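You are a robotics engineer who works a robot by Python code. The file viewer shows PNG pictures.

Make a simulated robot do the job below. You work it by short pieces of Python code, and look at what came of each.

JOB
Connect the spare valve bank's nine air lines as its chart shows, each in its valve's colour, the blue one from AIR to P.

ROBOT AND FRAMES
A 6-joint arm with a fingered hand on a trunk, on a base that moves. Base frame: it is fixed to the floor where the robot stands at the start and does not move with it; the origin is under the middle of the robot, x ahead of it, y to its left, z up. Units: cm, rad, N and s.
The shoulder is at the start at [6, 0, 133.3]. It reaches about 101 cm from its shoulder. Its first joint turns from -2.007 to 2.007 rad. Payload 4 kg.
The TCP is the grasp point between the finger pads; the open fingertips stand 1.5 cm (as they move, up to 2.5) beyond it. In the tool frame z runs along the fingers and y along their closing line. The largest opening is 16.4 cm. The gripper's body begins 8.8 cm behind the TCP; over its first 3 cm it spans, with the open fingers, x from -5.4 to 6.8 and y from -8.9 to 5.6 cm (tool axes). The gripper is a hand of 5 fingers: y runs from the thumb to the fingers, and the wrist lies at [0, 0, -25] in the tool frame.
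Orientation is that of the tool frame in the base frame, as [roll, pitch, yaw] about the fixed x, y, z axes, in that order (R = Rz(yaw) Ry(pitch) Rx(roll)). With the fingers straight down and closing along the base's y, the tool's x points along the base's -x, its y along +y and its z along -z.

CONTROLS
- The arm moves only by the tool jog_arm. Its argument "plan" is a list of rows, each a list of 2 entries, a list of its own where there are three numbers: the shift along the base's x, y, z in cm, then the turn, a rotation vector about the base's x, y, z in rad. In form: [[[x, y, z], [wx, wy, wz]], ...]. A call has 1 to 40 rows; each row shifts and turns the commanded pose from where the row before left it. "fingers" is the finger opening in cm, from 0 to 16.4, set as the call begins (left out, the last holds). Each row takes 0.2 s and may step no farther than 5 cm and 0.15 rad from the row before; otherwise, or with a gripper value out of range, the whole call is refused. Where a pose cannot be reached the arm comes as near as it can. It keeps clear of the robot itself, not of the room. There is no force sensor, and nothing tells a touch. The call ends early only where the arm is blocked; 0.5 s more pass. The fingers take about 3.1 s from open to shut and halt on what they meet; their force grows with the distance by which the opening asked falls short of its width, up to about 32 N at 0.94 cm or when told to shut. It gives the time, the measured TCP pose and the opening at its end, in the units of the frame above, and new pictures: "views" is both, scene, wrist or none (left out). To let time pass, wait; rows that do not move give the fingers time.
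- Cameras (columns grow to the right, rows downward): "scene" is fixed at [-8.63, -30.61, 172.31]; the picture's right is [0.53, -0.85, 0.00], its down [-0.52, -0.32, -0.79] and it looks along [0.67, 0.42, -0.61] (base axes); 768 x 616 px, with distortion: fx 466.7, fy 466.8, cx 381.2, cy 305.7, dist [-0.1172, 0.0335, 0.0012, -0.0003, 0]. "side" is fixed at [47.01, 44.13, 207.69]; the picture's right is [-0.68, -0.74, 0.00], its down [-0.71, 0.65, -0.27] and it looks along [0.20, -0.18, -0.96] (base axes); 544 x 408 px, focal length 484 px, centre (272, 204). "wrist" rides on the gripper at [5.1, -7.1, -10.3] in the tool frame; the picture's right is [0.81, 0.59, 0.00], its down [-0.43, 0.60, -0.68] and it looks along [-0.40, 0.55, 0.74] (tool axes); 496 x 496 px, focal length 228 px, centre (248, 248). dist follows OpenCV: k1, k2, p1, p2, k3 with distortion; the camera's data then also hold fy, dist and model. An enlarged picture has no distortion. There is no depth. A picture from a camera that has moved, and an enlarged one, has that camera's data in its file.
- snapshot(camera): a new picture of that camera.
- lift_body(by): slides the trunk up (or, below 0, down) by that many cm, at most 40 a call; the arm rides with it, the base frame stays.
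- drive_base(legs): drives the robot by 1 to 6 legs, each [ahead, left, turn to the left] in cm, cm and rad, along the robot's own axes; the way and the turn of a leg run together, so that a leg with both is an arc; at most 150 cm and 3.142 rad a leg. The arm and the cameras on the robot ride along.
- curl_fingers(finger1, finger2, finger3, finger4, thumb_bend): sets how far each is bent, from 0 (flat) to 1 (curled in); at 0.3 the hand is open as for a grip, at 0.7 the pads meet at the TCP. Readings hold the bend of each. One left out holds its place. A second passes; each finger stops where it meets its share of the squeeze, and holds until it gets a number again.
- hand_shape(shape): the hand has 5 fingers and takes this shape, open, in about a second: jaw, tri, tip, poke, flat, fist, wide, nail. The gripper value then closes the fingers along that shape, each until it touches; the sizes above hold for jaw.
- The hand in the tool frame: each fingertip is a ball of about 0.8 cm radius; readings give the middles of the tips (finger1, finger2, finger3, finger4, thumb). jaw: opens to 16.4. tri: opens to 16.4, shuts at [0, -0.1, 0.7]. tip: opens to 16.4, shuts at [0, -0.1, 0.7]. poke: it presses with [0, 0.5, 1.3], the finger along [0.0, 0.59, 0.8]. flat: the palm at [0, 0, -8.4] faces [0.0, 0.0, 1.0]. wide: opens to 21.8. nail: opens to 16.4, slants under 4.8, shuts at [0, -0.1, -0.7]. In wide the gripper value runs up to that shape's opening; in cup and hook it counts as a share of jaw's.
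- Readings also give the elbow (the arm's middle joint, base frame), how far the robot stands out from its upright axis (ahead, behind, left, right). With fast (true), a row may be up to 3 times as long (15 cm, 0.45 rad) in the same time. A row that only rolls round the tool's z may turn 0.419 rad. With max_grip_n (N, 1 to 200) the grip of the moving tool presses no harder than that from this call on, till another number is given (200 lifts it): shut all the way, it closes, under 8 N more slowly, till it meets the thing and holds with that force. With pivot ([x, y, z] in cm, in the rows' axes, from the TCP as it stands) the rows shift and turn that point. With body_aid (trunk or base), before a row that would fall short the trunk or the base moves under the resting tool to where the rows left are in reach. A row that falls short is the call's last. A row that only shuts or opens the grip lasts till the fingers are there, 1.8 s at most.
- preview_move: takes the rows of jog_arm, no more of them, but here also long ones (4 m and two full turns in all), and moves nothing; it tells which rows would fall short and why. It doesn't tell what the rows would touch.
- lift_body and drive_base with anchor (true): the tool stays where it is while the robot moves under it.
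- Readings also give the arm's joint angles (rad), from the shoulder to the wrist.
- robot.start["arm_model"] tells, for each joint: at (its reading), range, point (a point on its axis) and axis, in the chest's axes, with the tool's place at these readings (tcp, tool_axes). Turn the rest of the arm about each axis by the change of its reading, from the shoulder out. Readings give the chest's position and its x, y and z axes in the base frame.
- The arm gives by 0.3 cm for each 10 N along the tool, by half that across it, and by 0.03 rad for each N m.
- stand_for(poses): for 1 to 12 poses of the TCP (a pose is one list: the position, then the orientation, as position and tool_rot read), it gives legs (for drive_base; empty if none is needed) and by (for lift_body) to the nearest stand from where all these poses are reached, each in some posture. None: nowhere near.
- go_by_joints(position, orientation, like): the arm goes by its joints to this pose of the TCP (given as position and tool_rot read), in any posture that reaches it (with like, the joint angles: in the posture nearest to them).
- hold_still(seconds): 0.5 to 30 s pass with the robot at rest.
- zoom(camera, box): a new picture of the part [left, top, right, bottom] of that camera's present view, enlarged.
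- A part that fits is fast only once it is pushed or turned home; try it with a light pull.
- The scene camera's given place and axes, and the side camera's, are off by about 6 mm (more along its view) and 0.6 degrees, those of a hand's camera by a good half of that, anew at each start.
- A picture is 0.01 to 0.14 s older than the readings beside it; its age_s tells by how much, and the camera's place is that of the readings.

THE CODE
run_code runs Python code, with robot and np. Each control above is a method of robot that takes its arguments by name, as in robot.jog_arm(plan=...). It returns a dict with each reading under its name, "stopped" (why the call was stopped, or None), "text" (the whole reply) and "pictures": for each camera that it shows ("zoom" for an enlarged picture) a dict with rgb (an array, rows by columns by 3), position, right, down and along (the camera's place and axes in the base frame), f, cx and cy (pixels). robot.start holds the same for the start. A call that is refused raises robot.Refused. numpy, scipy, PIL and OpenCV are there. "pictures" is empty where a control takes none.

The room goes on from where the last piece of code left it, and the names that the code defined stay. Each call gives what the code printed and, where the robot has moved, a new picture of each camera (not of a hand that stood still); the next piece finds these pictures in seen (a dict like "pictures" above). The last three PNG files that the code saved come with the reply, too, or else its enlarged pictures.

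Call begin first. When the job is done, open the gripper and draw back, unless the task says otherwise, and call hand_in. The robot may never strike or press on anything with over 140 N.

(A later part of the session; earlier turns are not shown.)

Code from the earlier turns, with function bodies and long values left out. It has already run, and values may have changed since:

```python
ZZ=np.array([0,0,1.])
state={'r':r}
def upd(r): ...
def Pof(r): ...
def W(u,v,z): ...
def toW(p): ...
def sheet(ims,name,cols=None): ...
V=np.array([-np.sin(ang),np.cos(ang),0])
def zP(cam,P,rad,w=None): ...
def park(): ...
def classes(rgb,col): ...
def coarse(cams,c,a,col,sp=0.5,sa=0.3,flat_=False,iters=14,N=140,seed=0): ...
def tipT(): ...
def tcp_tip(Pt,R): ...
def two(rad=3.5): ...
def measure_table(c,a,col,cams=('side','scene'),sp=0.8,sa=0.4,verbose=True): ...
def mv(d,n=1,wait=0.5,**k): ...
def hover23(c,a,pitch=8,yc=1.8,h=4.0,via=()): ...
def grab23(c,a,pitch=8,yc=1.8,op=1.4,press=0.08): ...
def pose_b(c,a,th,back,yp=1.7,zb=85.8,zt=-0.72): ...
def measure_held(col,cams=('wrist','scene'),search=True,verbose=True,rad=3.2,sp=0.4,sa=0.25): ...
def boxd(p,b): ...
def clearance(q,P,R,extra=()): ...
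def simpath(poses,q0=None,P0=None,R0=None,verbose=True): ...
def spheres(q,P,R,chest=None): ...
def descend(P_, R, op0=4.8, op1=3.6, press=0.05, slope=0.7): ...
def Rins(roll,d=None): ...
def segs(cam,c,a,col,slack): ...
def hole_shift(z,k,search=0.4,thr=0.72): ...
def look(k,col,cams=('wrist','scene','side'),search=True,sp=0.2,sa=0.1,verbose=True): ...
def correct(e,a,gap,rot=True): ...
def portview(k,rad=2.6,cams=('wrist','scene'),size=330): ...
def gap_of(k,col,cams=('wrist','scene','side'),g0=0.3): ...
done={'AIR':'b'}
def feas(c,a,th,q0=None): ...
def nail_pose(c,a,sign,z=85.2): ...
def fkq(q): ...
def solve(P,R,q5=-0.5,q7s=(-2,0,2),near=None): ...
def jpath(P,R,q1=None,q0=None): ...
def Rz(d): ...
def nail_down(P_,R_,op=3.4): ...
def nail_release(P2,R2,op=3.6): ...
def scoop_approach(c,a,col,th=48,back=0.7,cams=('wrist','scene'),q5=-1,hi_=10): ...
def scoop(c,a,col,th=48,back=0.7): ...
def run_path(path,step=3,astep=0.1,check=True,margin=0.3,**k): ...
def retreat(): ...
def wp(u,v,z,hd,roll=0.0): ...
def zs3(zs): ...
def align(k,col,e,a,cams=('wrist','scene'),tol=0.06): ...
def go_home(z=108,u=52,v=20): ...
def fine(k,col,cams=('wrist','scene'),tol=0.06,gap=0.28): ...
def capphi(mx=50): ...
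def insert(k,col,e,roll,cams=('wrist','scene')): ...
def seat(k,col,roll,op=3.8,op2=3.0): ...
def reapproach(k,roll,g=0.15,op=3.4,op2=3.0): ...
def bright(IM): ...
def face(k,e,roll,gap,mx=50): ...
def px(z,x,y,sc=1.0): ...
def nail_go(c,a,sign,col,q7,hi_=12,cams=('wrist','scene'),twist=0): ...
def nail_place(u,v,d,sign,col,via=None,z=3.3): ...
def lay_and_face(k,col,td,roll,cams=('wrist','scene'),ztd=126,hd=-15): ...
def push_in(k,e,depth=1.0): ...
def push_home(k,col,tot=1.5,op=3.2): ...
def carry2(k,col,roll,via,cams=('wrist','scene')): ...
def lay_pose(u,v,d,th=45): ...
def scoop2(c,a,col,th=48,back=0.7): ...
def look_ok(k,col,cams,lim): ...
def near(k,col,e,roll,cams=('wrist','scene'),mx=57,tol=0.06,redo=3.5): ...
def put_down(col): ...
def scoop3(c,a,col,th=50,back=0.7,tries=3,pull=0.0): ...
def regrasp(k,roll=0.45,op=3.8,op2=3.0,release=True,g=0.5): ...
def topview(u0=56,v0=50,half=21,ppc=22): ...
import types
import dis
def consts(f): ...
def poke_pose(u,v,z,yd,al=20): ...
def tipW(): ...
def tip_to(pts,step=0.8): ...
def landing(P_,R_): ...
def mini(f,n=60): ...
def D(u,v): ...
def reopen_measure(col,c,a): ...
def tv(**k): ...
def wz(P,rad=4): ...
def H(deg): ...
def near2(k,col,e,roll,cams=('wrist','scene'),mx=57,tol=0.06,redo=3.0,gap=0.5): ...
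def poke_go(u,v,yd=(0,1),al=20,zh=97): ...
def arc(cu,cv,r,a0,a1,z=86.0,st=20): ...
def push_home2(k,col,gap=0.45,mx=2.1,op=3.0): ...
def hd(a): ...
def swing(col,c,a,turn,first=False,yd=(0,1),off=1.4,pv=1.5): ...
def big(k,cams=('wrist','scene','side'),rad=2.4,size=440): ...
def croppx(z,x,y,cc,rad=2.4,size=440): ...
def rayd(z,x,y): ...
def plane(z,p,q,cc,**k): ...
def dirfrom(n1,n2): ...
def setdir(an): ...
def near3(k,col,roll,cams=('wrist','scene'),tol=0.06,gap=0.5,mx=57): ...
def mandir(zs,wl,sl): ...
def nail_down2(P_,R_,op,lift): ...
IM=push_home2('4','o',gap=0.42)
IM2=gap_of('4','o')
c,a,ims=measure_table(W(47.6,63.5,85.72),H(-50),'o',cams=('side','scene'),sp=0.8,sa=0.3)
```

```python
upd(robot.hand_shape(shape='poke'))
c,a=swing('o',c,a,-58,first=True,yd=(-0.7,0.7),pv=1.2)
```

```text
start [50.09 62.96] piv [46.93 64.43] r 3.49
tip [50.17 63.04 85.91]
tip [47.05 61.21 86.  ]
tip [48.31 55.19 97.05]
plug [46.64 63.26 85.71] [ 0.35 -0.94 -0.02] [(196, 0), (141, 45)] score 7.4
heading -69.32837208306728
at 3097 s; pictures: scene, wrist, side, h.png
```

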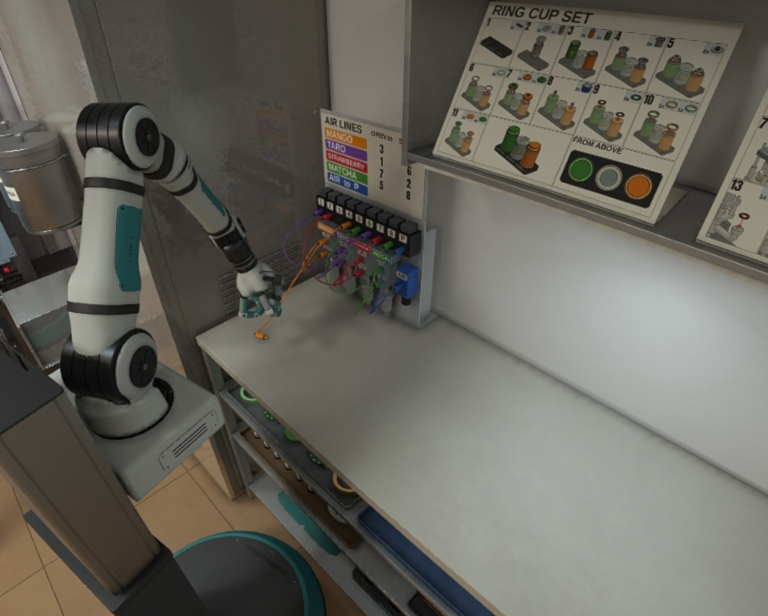

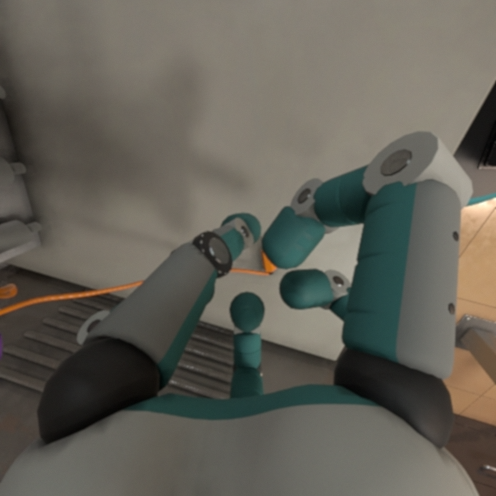

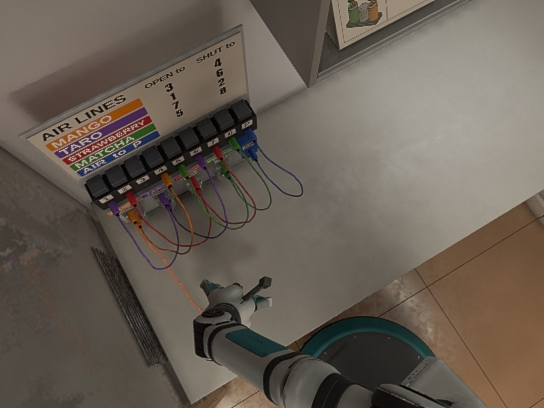

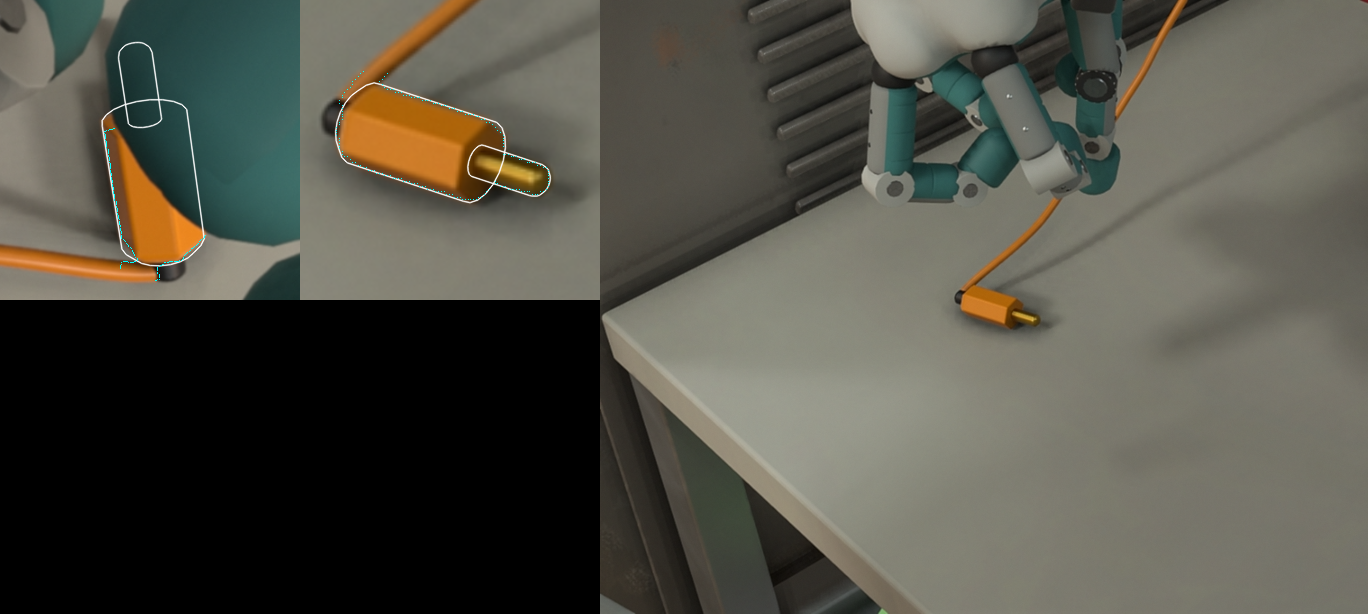

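```python
c,a,ims=nail_go(c,a,-1,'o',0.4,hi_=11,twist=-12)
P_,R_=nail_pose(c+0.25*a,Rz(-12)@a,-1)
print(landing(P_,R_), state['r']['joint angles'],state['cl'])
sheet(ims,'h.png')
```

```text
plug [46.68 63.1  85.72] [ 0.35 -0.94 -0.02] [(272, 0), (139, 42)] score 9.1
[array([41.6, 73.4, 86.2]), array([48.7, 64.6, 86. ]), array([49.1, 61.8, 86. ]), array([44.9, 51.2, 86.3]), array([44.3, 62.5, 85.9])] [-0.382, 0.658, 0.0, 1.909, -0.007, 0.576, 0.449] (4.212735935167925, 'tip0', 'fridge')
at 3111 s; pictures: scene, wrist, side, h.png
```

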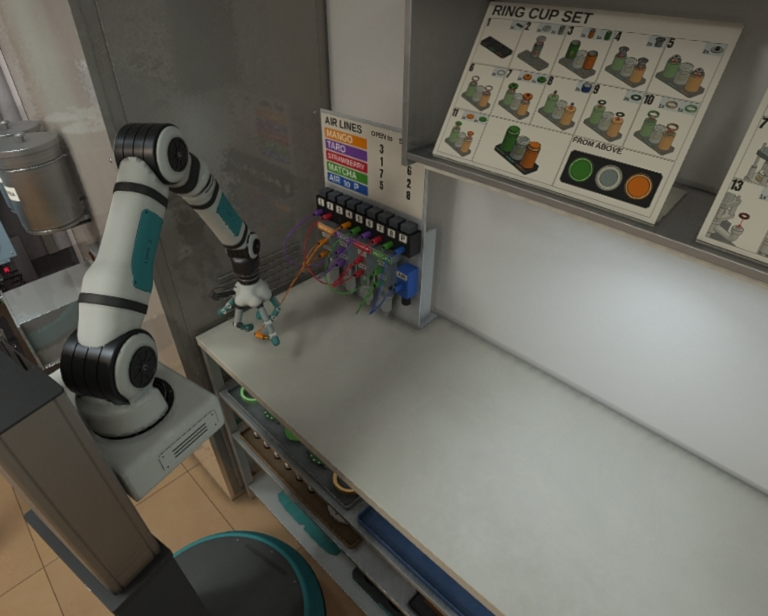

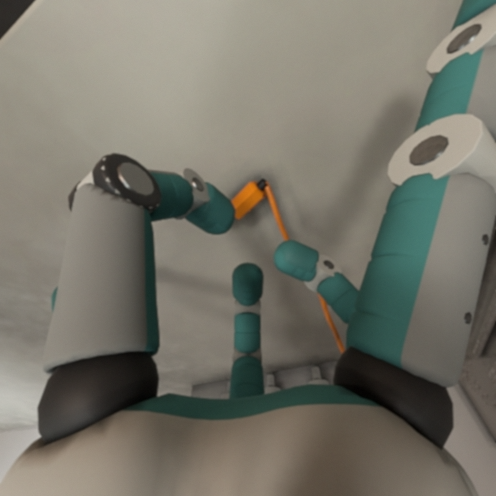

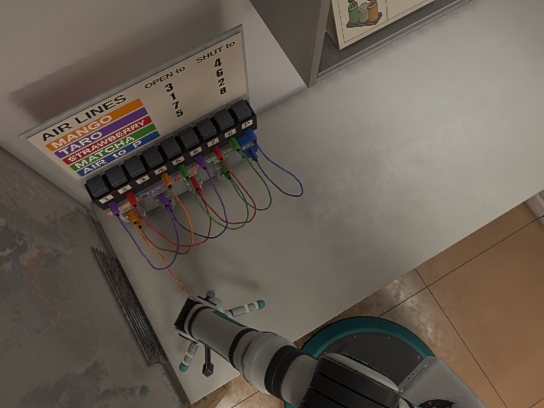

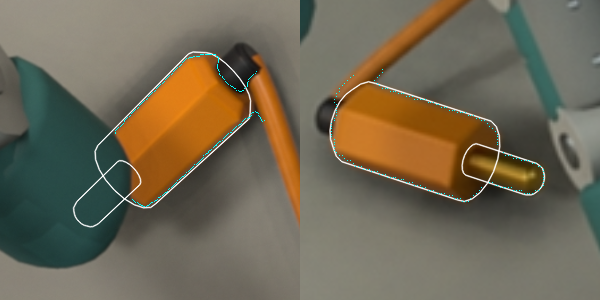

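```python
P_,R_=nail_pose(c+0.35*a,Rz(-12)@a,-1)
nail_down2(P_,R_,2.9,[(W(0.3,0,1.6),2),(W(0.7,-1,1.6),2)])
for u_,v_,h_,th_ in [(54.5,50,268,50),(54.5,50,274,50),(55.5,49,270,50),(54,50.5,272,52),(54.5,50,264,52)]:
    Pb,Rb=pose_b(W(u_,v_,85.72),H(h_),th_,0.7,zb=85.9,zt=0.7)
    o_=[]
    for dz in (0,7):
        q=solve(Pb+dz*ZZ,Rb,q5=-1); o_.append(None if q is None else (round(q[5],2),clearance(q,Pb+dz*ZZ,Rb)))
    print(u_,v_,h_,th_,o_)
sheet([wz(Pof(state['r']),4)],'h.png')
```

```text
down [ 0.12  0.09 -0.01] [1.17 1.02 0.86 1.04 0.86]
w 1.02 [0.13, 0.73, 0.75, 0.12, 0.62]
w 0.88
54.5 50 268 50 [(np.float64(1.32), (4.017150499287581, 'wrist', 'fridge')), (np.float64(1.38), (4.017150499287581, 'wrist', 'fridge'))]
54.5 50 274 50 [(np.float64(1.26), (4.052397432087133, 'wrist', 'fridge')), (np.float64(1.32), (4.052397432087133, 'wrist', 'fridge'))]
55.5 49 270 50 [(np.float64(1.3), (4.915361172978495, 'palm', 'table')), (np.float64(1.35), (5.00539674830938, 'wrist', 'fridge'))]
54 50.5 272 52 [(np.float64(1.32), (2.9068738819718476, 'wrist', 'fridge')), (np.float64(1.37), (2.9068738819718476, 'wrist', 'fridge'))]
54.5 50 264 52 [(np.float64(1.4), (3.503791192768844, 'wrist', 'fridge')), None]
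at 3120 s; pictures: scene, wrist, side, h.png
```

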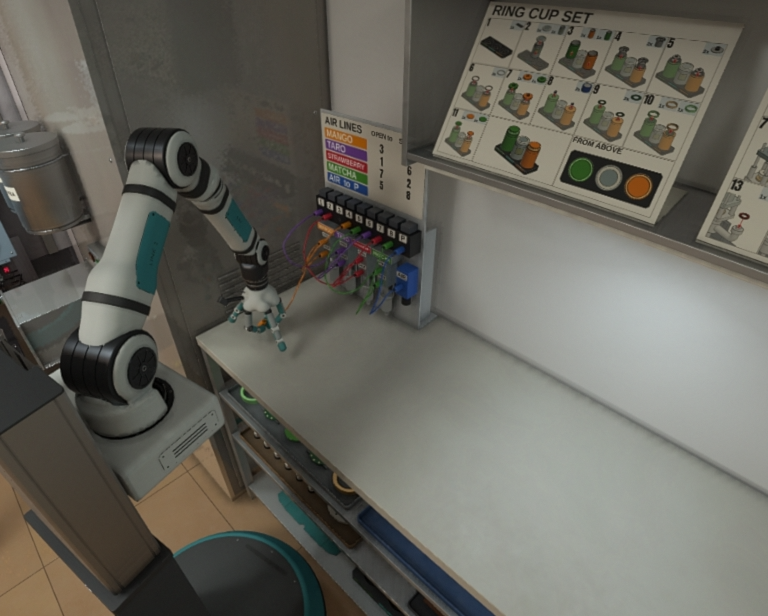

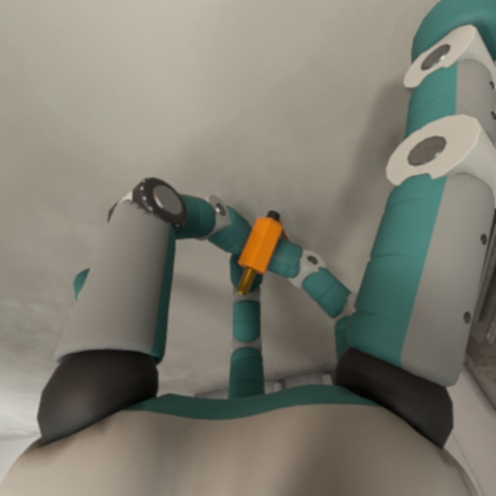

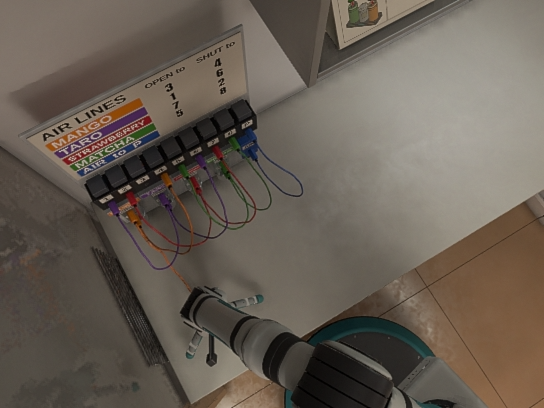

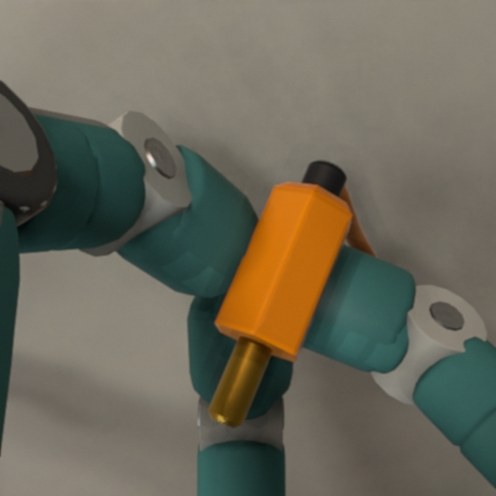

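```python
via=[nail_pose(W(50,57,0),H(268),-1,z=88.7),nail_pose(W(53.5,51.5,0),H(250),-1,z=88.5)]
c,a,ims=nail_place(54.5,50.3,H(248),-1,'o',via=via,z=3.0)
print(hd(a))
c,a,ims=measure_table(c,a,'o',cams=('wrist','scene'),sp=0.6,sa=0.3)
print(hd(a))
z=zP('scene',c+3*V,10)
sheet(ims+[z['rgb']],'h.png')
```

```text
w 0.01
Traceback (most recent call last):
  File "code49", line 6, in measure_table
    c,a,s_=coarse(zs,c,a,col,sp,sa,flat_=True,iters=10,N=100)
           ~~~~~~^^^^^^^^^^^^^^^^^^^^^^^^^^^^^^^^^^^^^^^^^^^^
  File "code45", line 30, in coarse
    X=rng.multivariate_normal(mu,C_,N*(3 if it==0 else 1)); S_=np.array([score(x) for x in X]); E=X[np.argsort(-S_)[:N//7]]
                                                                         ~~~~~^^^
  File "code45", line 19, in score
    cc,aa=un(x); B_=rings(cc,aa,BODY);P_=rings(cc,aa,PIN[::2]); s_=0
                    ~~~~~^^^^^^^^^^^^
  File "code20", line 6, in rings
    e1,e2=perp(a); ci=np.cos(th_)[:,None]*e1+np.sin(th_)[:,None]*e2
                      ~~~~~~~~~~~^^^^^^^^
IndexError: invalid index to scalar variable.
at 3134 s; pictures: scene, wrist, side, 4841_zoom.png
```

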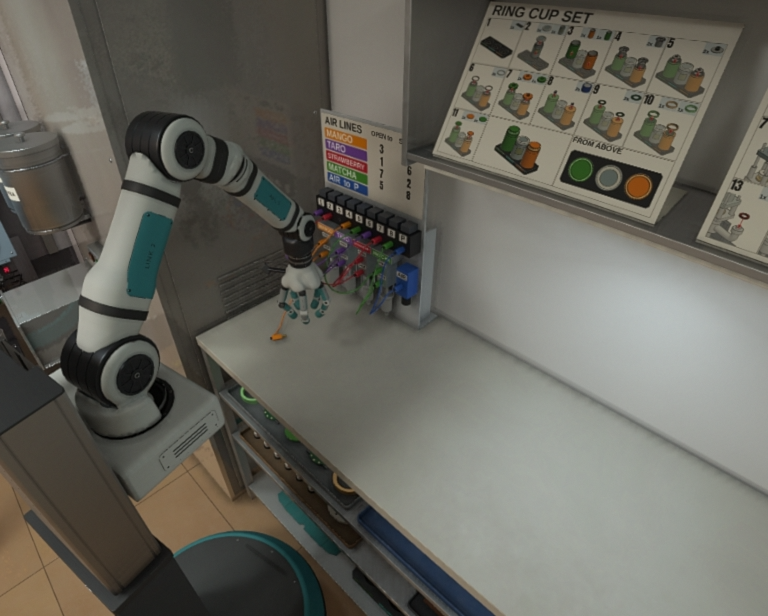

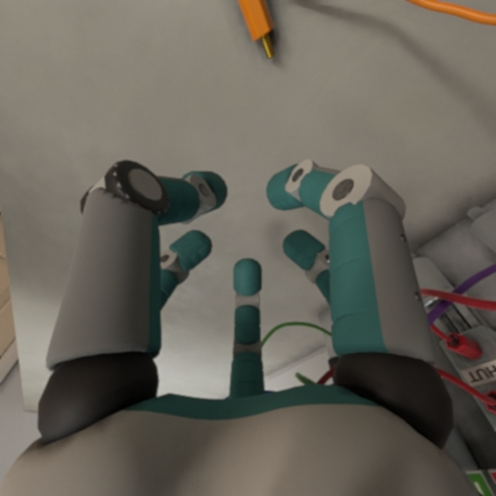

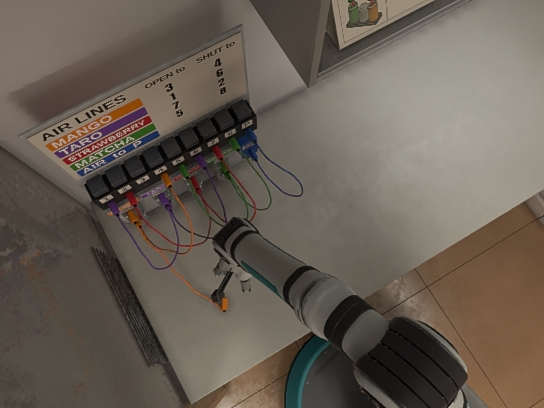

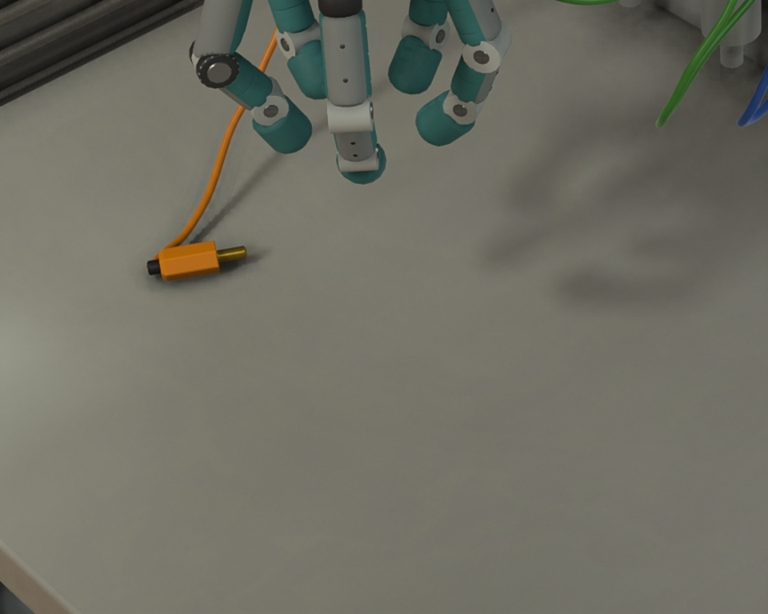

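```python
def gl(co):
    s={i.argval for i in dis.get_instructions(co) if i.opname=='LOAD_GLOBAL'}
    for k in co.co_consts:
        if isinstance(k,types.CodeType): s|=gl(k)
    return s
for n,f_ in list(globals().items()):
    if isinstance(f_,types.FunctionType):
        s=gl(f_.__code__)&{'th_','u_','v_','h_','o_','Pb','Rb','dz','q','o','ph','roll','R1','P1','keep','at','nw','d','p','z','L','cc','zs','via'}
        if s: print(n,s)
th_=np.linspace(0,2*np.pi,24,endpoint=False)
mv(W(-3,-14,5),5)
tv(u0=56,v0=56,half=16,ppc=30)
c,a,ims=measure_table(W(49.3,58.3,85.72),H(-35),'o',cams=('side','scene'),sp=0.9,sa=0.3)
print(hd(a)); sheet(ims,'h.png')
```

```text
rings {'th_'}
plug [49.65 59.23 85.72] [ 0.87 -0.49 -0.04] [(163, 67), (147, 58)] score 11.8
-29.566020971383654
at 3136 s; pictures: scene, wrist, side, top.png, h.png
```

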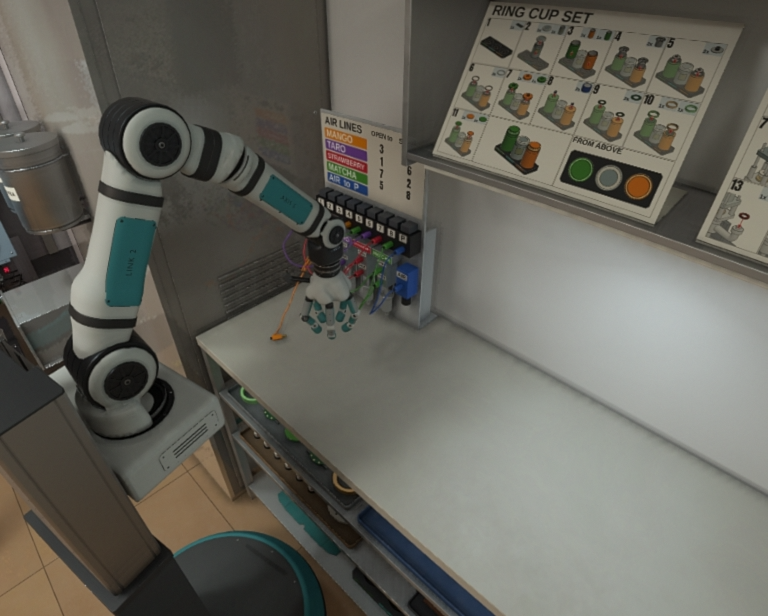

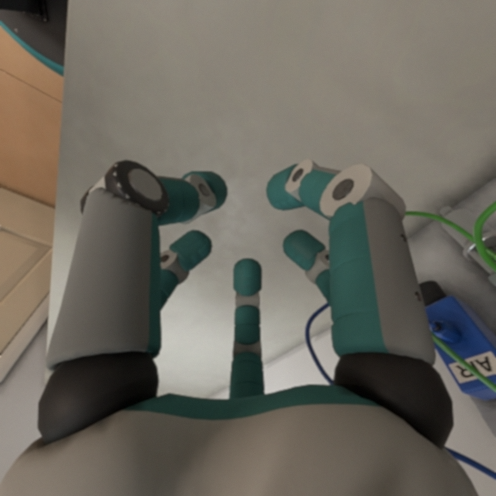

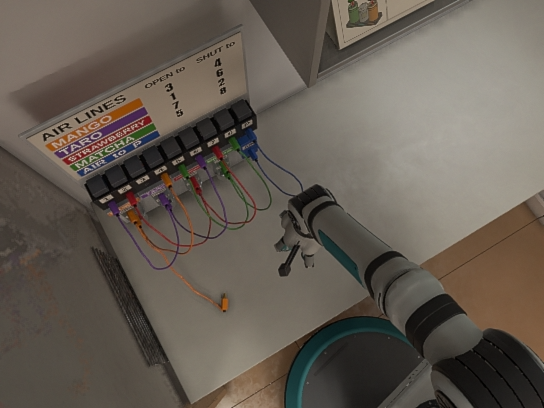

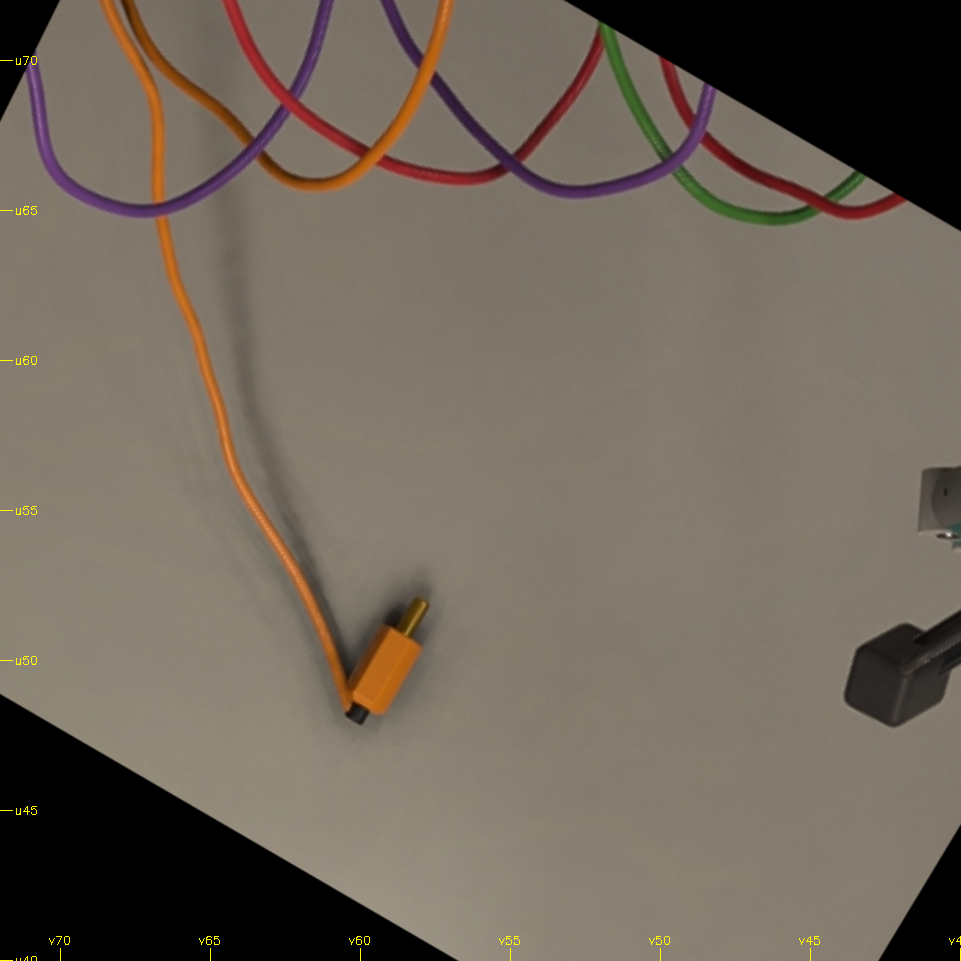

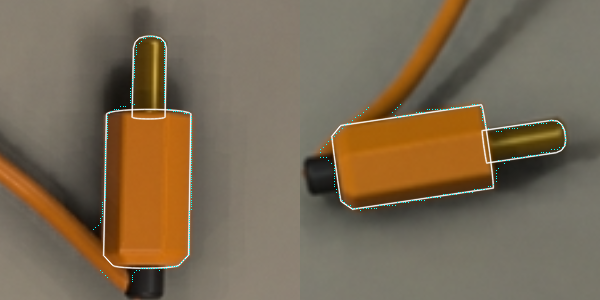

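```python
upd(robot.hand_shape(shape='poke'))
cu,cv=toW(c)[:2]
poke_go(cu+2.75,cv+0.05,yd=(-0.7,0.7))
tip_to([(cu+x,cv+y,86) for x,y in [(1.9,-0.9),(1.1,-2.05),(0.1,-2.75),(-1.15,-3.1),(-1.9,-3.1)]],step=0.5)
tip_to([(cu-1.4,cv-3.5,86.3),(cu-0.5,cv-4.3,90),(cu+0.5,cv-11,97)],step=2)
c,a,ims=measure_table(W(cu-2,cv-1,85.72),H(-100),'o',cams=('wrist','scene'),sp=0.7,sa=0.3)
print(hd(a))
z=zP('scene',c,9); sheet(ims+[z['rgb']],'h.png')
```

```text
tip [52.41 59.43 85.92]
tip [47.75 55.95 85.99]
tip [49.99 48.27 97.08]
plug [47.76 58.48 85.68] [ 0.4  -0.92 -0.04] [(327, 69), (149, 49)] score 10.7
-66.52973278940816
at 3154 s; pictures: scene, wrist, side, h.png
```

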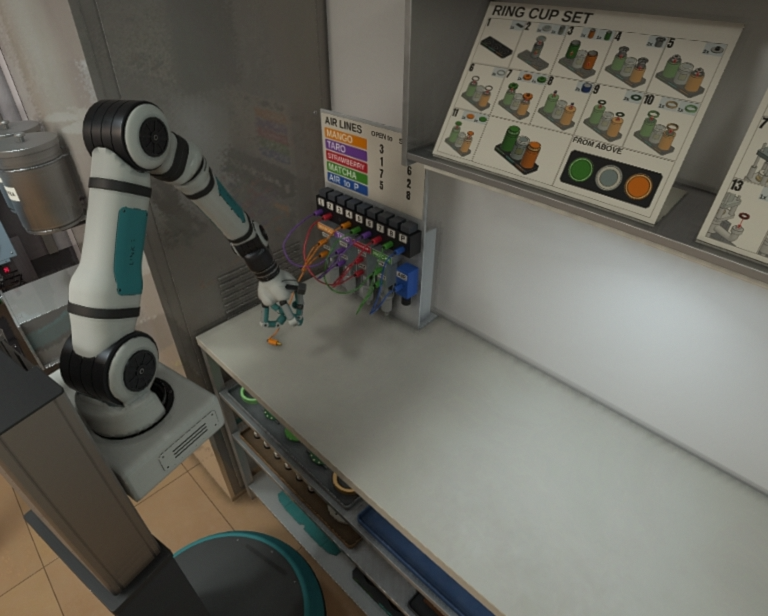

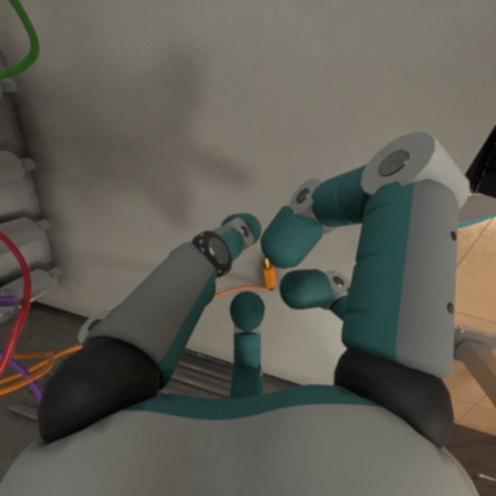

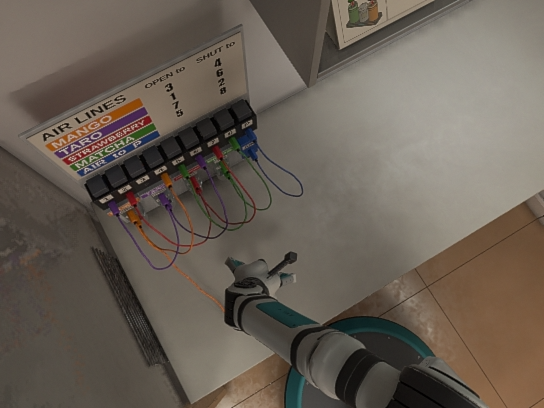

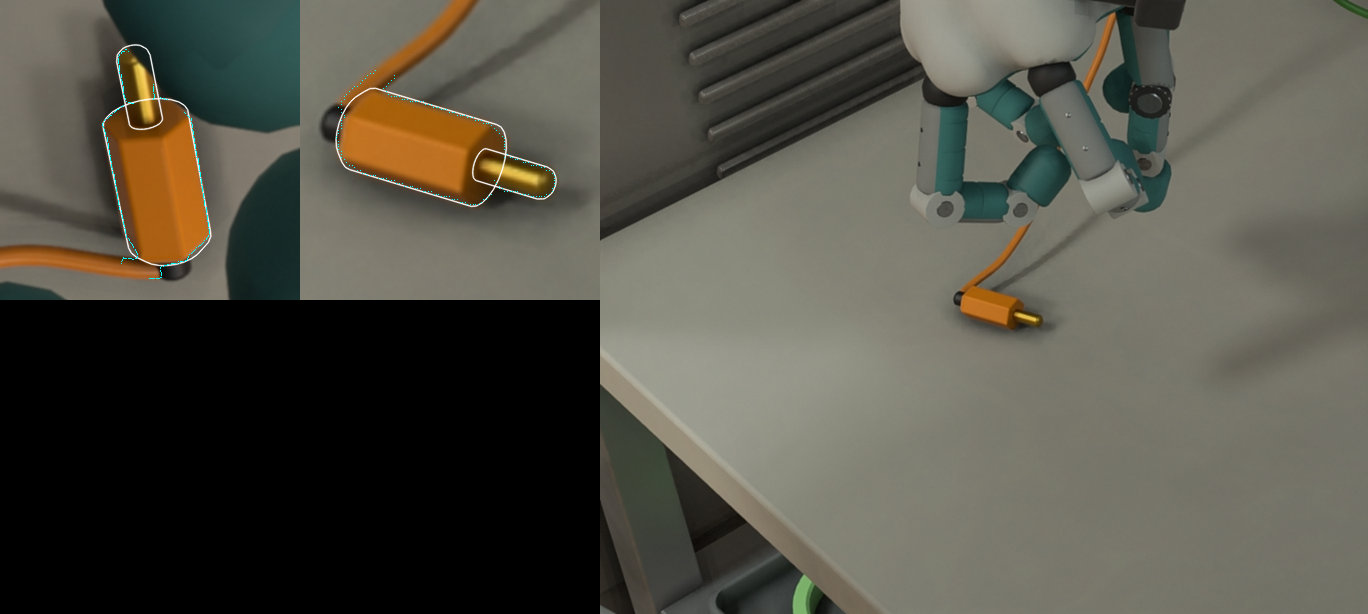

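```python
tip_to([(50.0,57.35,89),(50.0,57.35,85.95)],step=1.5)
tip_to(arc(47.1,60.0,3.35,-52,-98,z=85.95,st=12),step=0.5)
tip_to([(47.2,56.6,86.3),(47.8,56,90),(49,48,97)],step=2)
c,a,ims=measure_table(W(46.4,58.6,85.72),H(-113),'o',cams=('wrist','scene'),sp=0.7,sa=0.3)
print(hd(a))
z=zP('scene',c,9); sheet(ims+[z['rgb']],'h.png')
```

```text
tip [50.26 57.32 85.93]
tip [46.63 56.72 86.11]
tip [48.98 48.02 96.86]
plug [47.41 59.52 85.69] [ 0.4  -0.92 -0.05] [(308, 107), (150, 49)] score 10.3
-66.43577510567363
at 3163 s; pictures: scene, wrist, side, h.png
```

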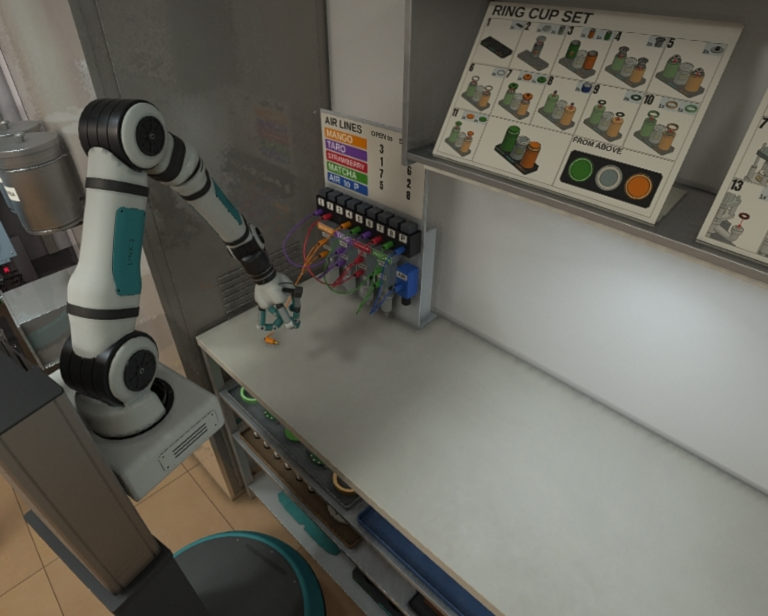

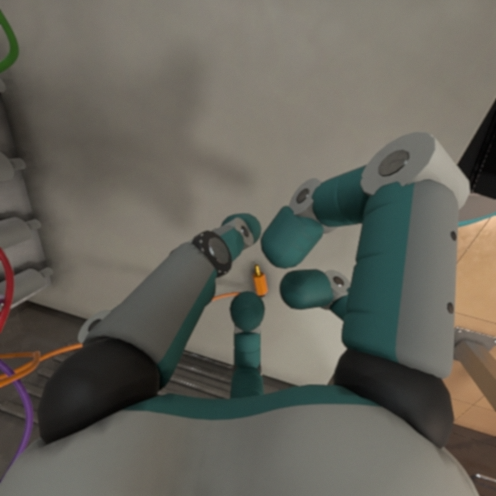

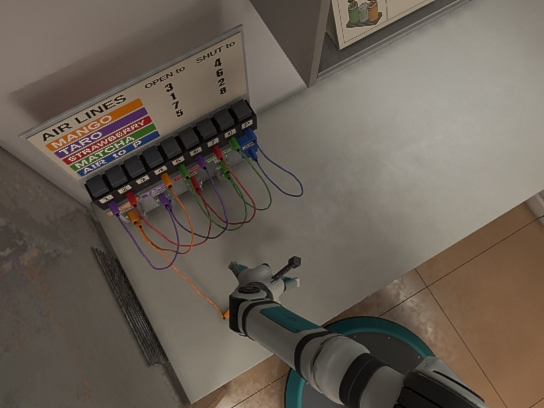

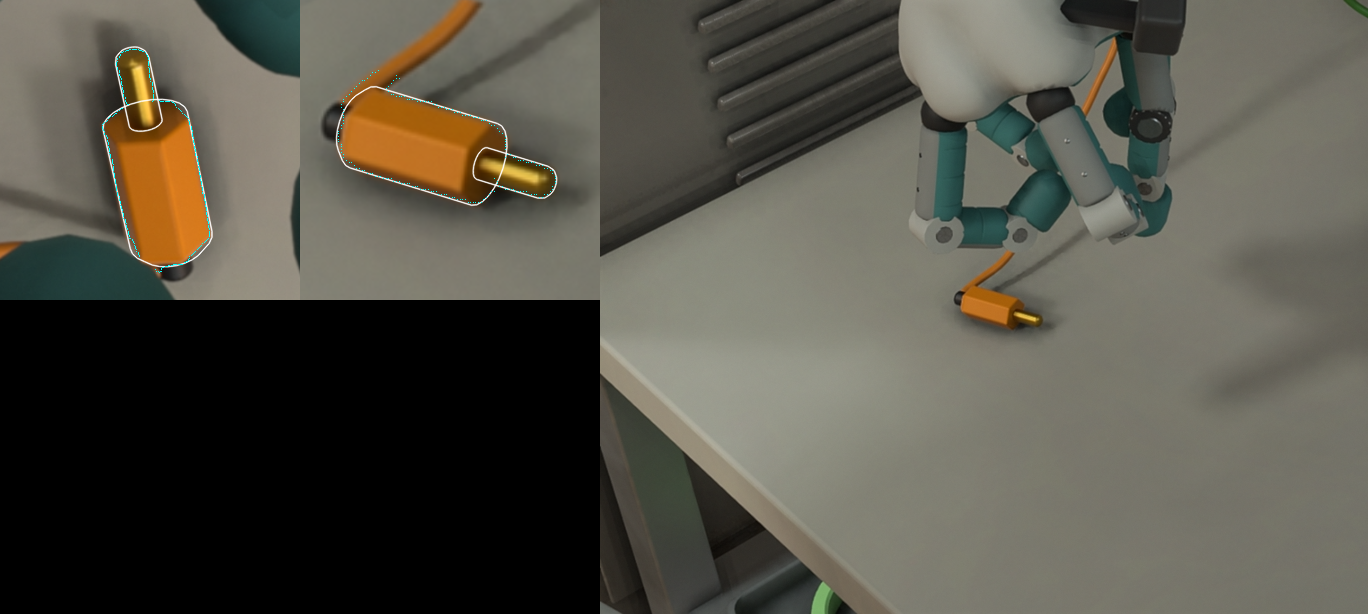

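```python
c,a,ims=nail_go(c,a,1,'o',-2.8,hi_=11,twist=-9)
P_,R_=nail_pose(c+0.1*a,Rz(-8)@a,1)
print(landing(P_,R_), state['r']['joint angles'],state['cl'])
sheet(ims,'h.png')
```

```text
plug [47.36 59.45 85.71] [ 0.36 -0.93  0.  ] [(236, 106), (140, 50)] score 10.4
[array([53.4, 49.2, 86.3]), array([45.7, 57.3, 86. ]), array([45. , 60.4, 86. ]), array([48.2, 70.7, 86. ]), array([49.7, 59.9, 86. ])] [-0.304, 0.628, 0.0, 1.963, 0.003, 0.548, -2.889] (5.550000000000023, 'tip3', 'table')
at 3174 s; pictures: scene, wrist, side, h.png
```

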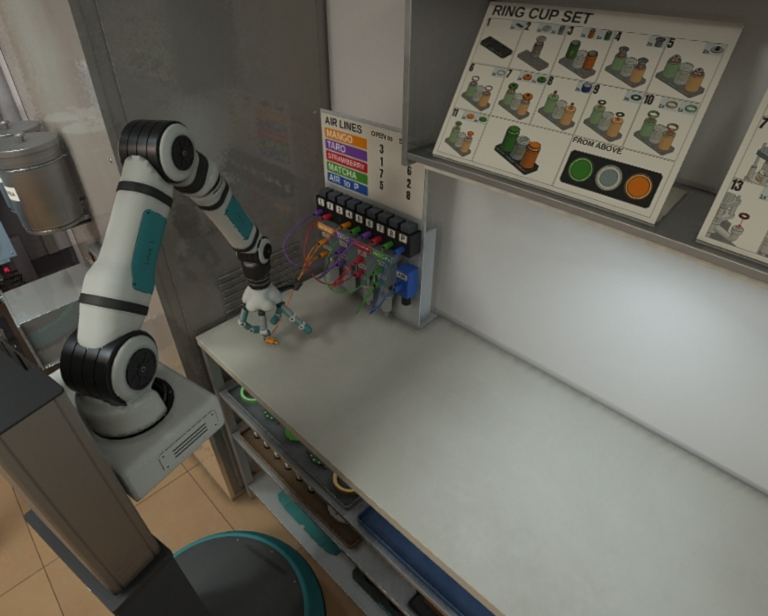

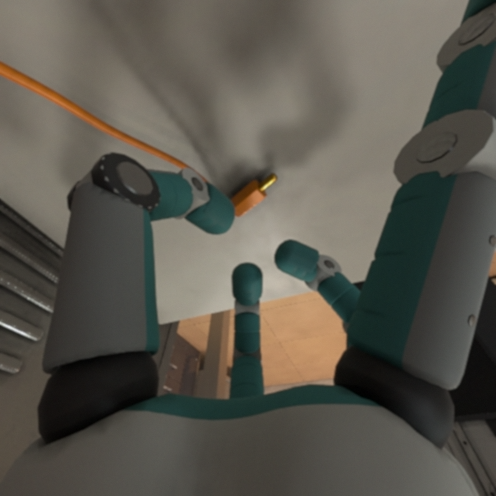

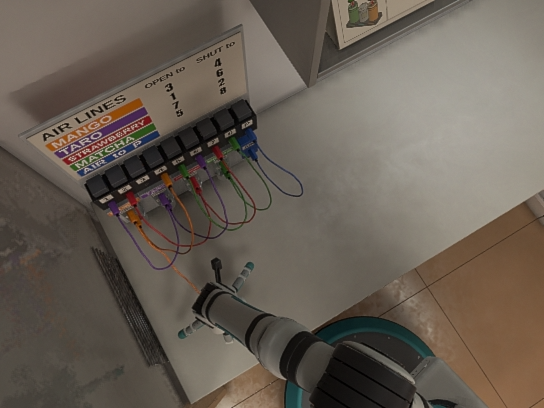

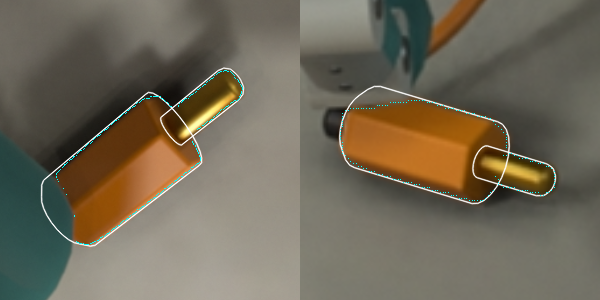

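```python
nail_down2(P_,R_,3.1,[(W(0.4,0,1.6),2),(W(1.0,-0.5,1.6),2)])
sheet([wz(Pof(state['r']),4)],'h.png')
```

```text
down [-0.03 -0.03  0.09] [1.14 1.1  0.99 1.47 1.01]
w 1.46 [0.12, 0.74, 0.73, 0.14, 0.6]
w 1.46
at 3183 s; pictures: scene, wrist, side, h.png
```

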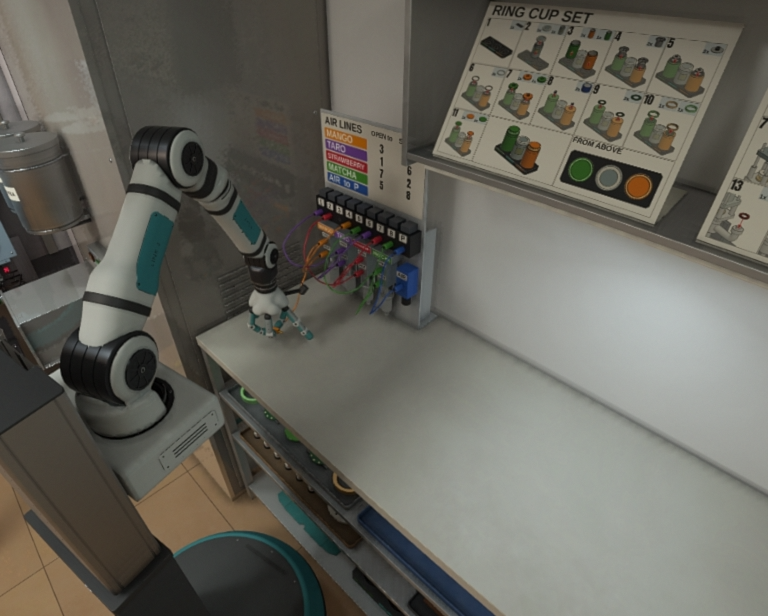

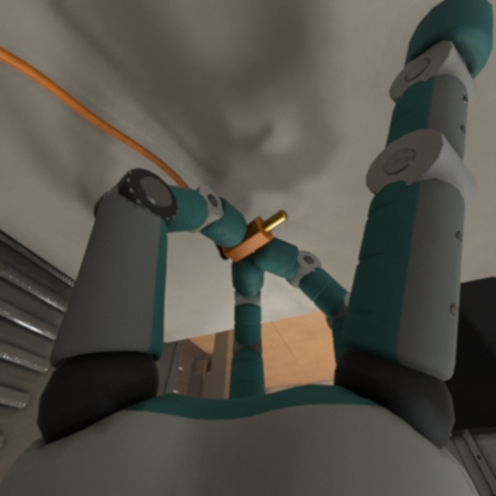

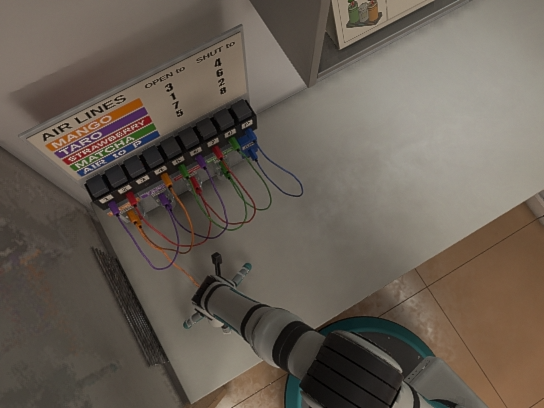

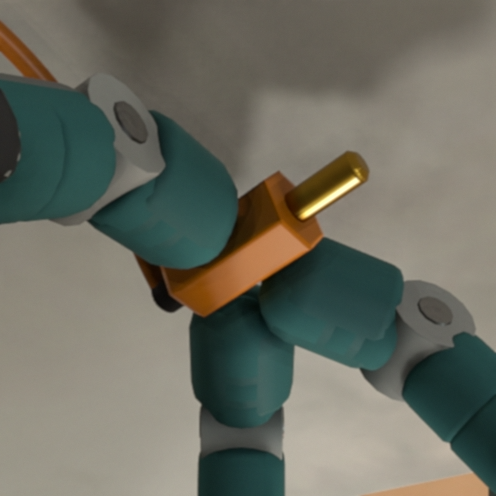

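```python
via=[nail_pose(W(50.5,55.5,0),H(262),1,z=89.5),nail_pose(W(52.5,52,0),H(238),1,z=89.5),nail_pose(W(53,51,0),H(262),1,z=89)]
c,a,ims=nail_place(53,50.8,H(266),1,'o',via=via,z=3.2)
print(hd(a))
z=zP('scene',c+3*V,10)
sheet(ims+[z['rgb']],'h.png')
```

```text
w 1.45
plug [53.32 50.52 85.72] [ 0.36 -0.93 -0.02] [(150, 49)] score 5.8
-69.19314787544577
at 3198 s; pictures: scene, wrist, side, h.png
```

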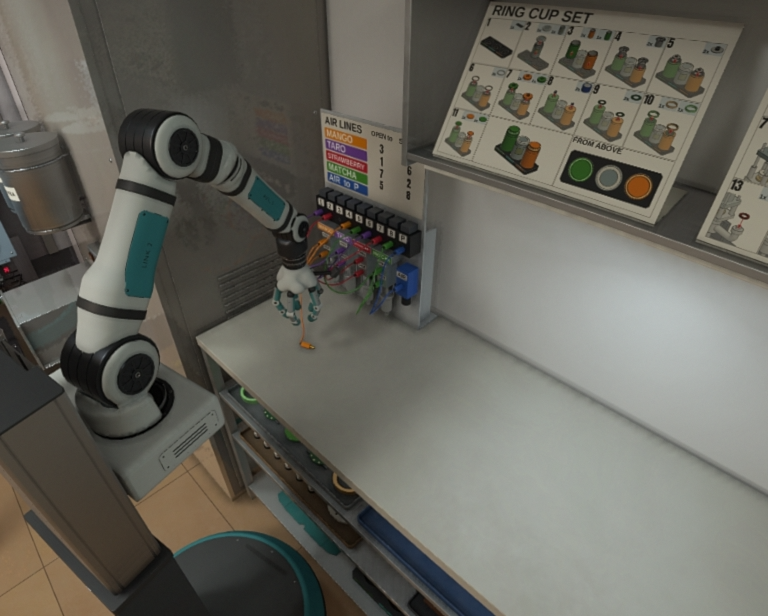

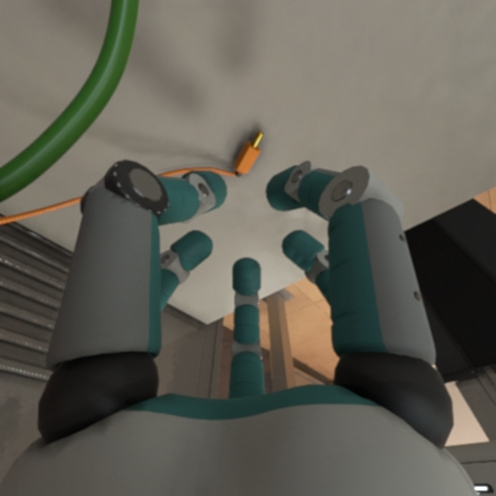

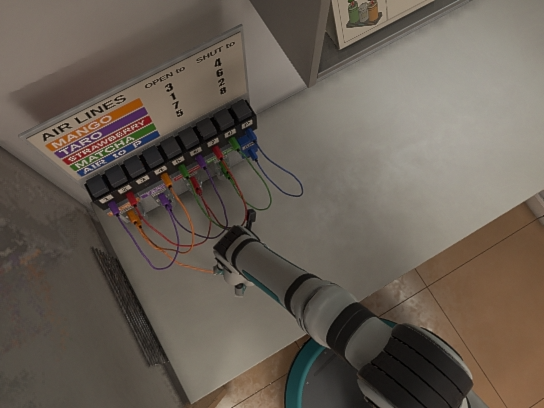

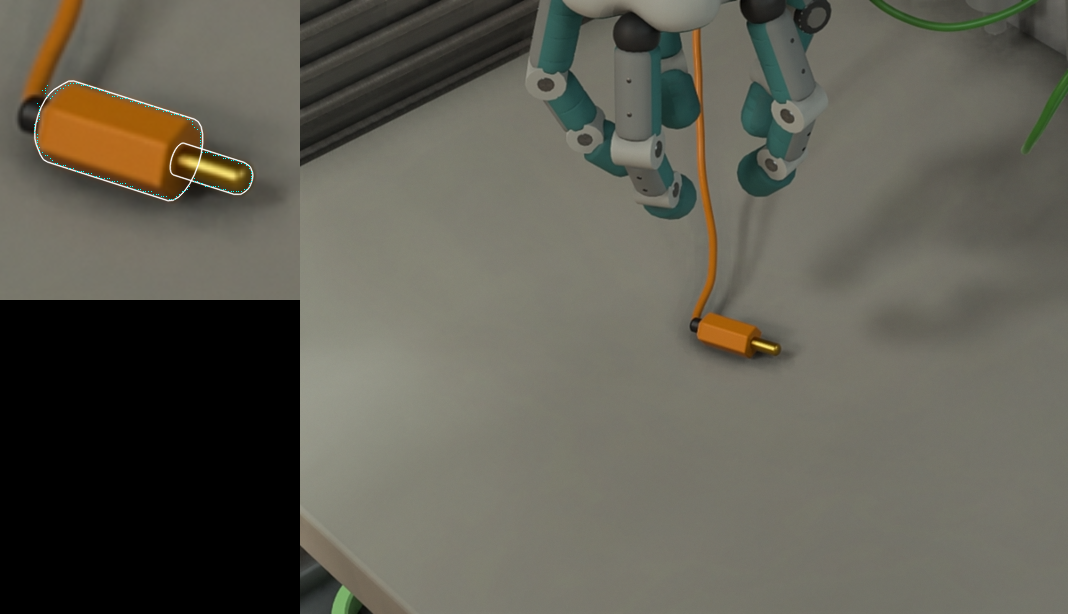

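```python
mv(W(-7,0,0),4)
c,a,ims=scoop_approach(c,a,'o',th=50,hi_=7,q5=-1)
print(toW(c),hd(a),state['r']['joint angles'],state['cl'])
z=zP('scene',c+3*V,9)
sheet(ims+[z['rgb']],'h.png')
```

```text
plug [53.36 50.62 85.74] [ 0.36 -0.93 -0.02] [(226, 111), (158, 50)] score 9.4
[53.36 50.62 85.74] -68.6590811584599 [-0.464, 0.866, 0.0, 1.752, -0.937, 1.114, -0.562] (4.556638514236025, 'tip2', 'table')
at 3207 s; pictures: scene, wrist, side, h.png
```

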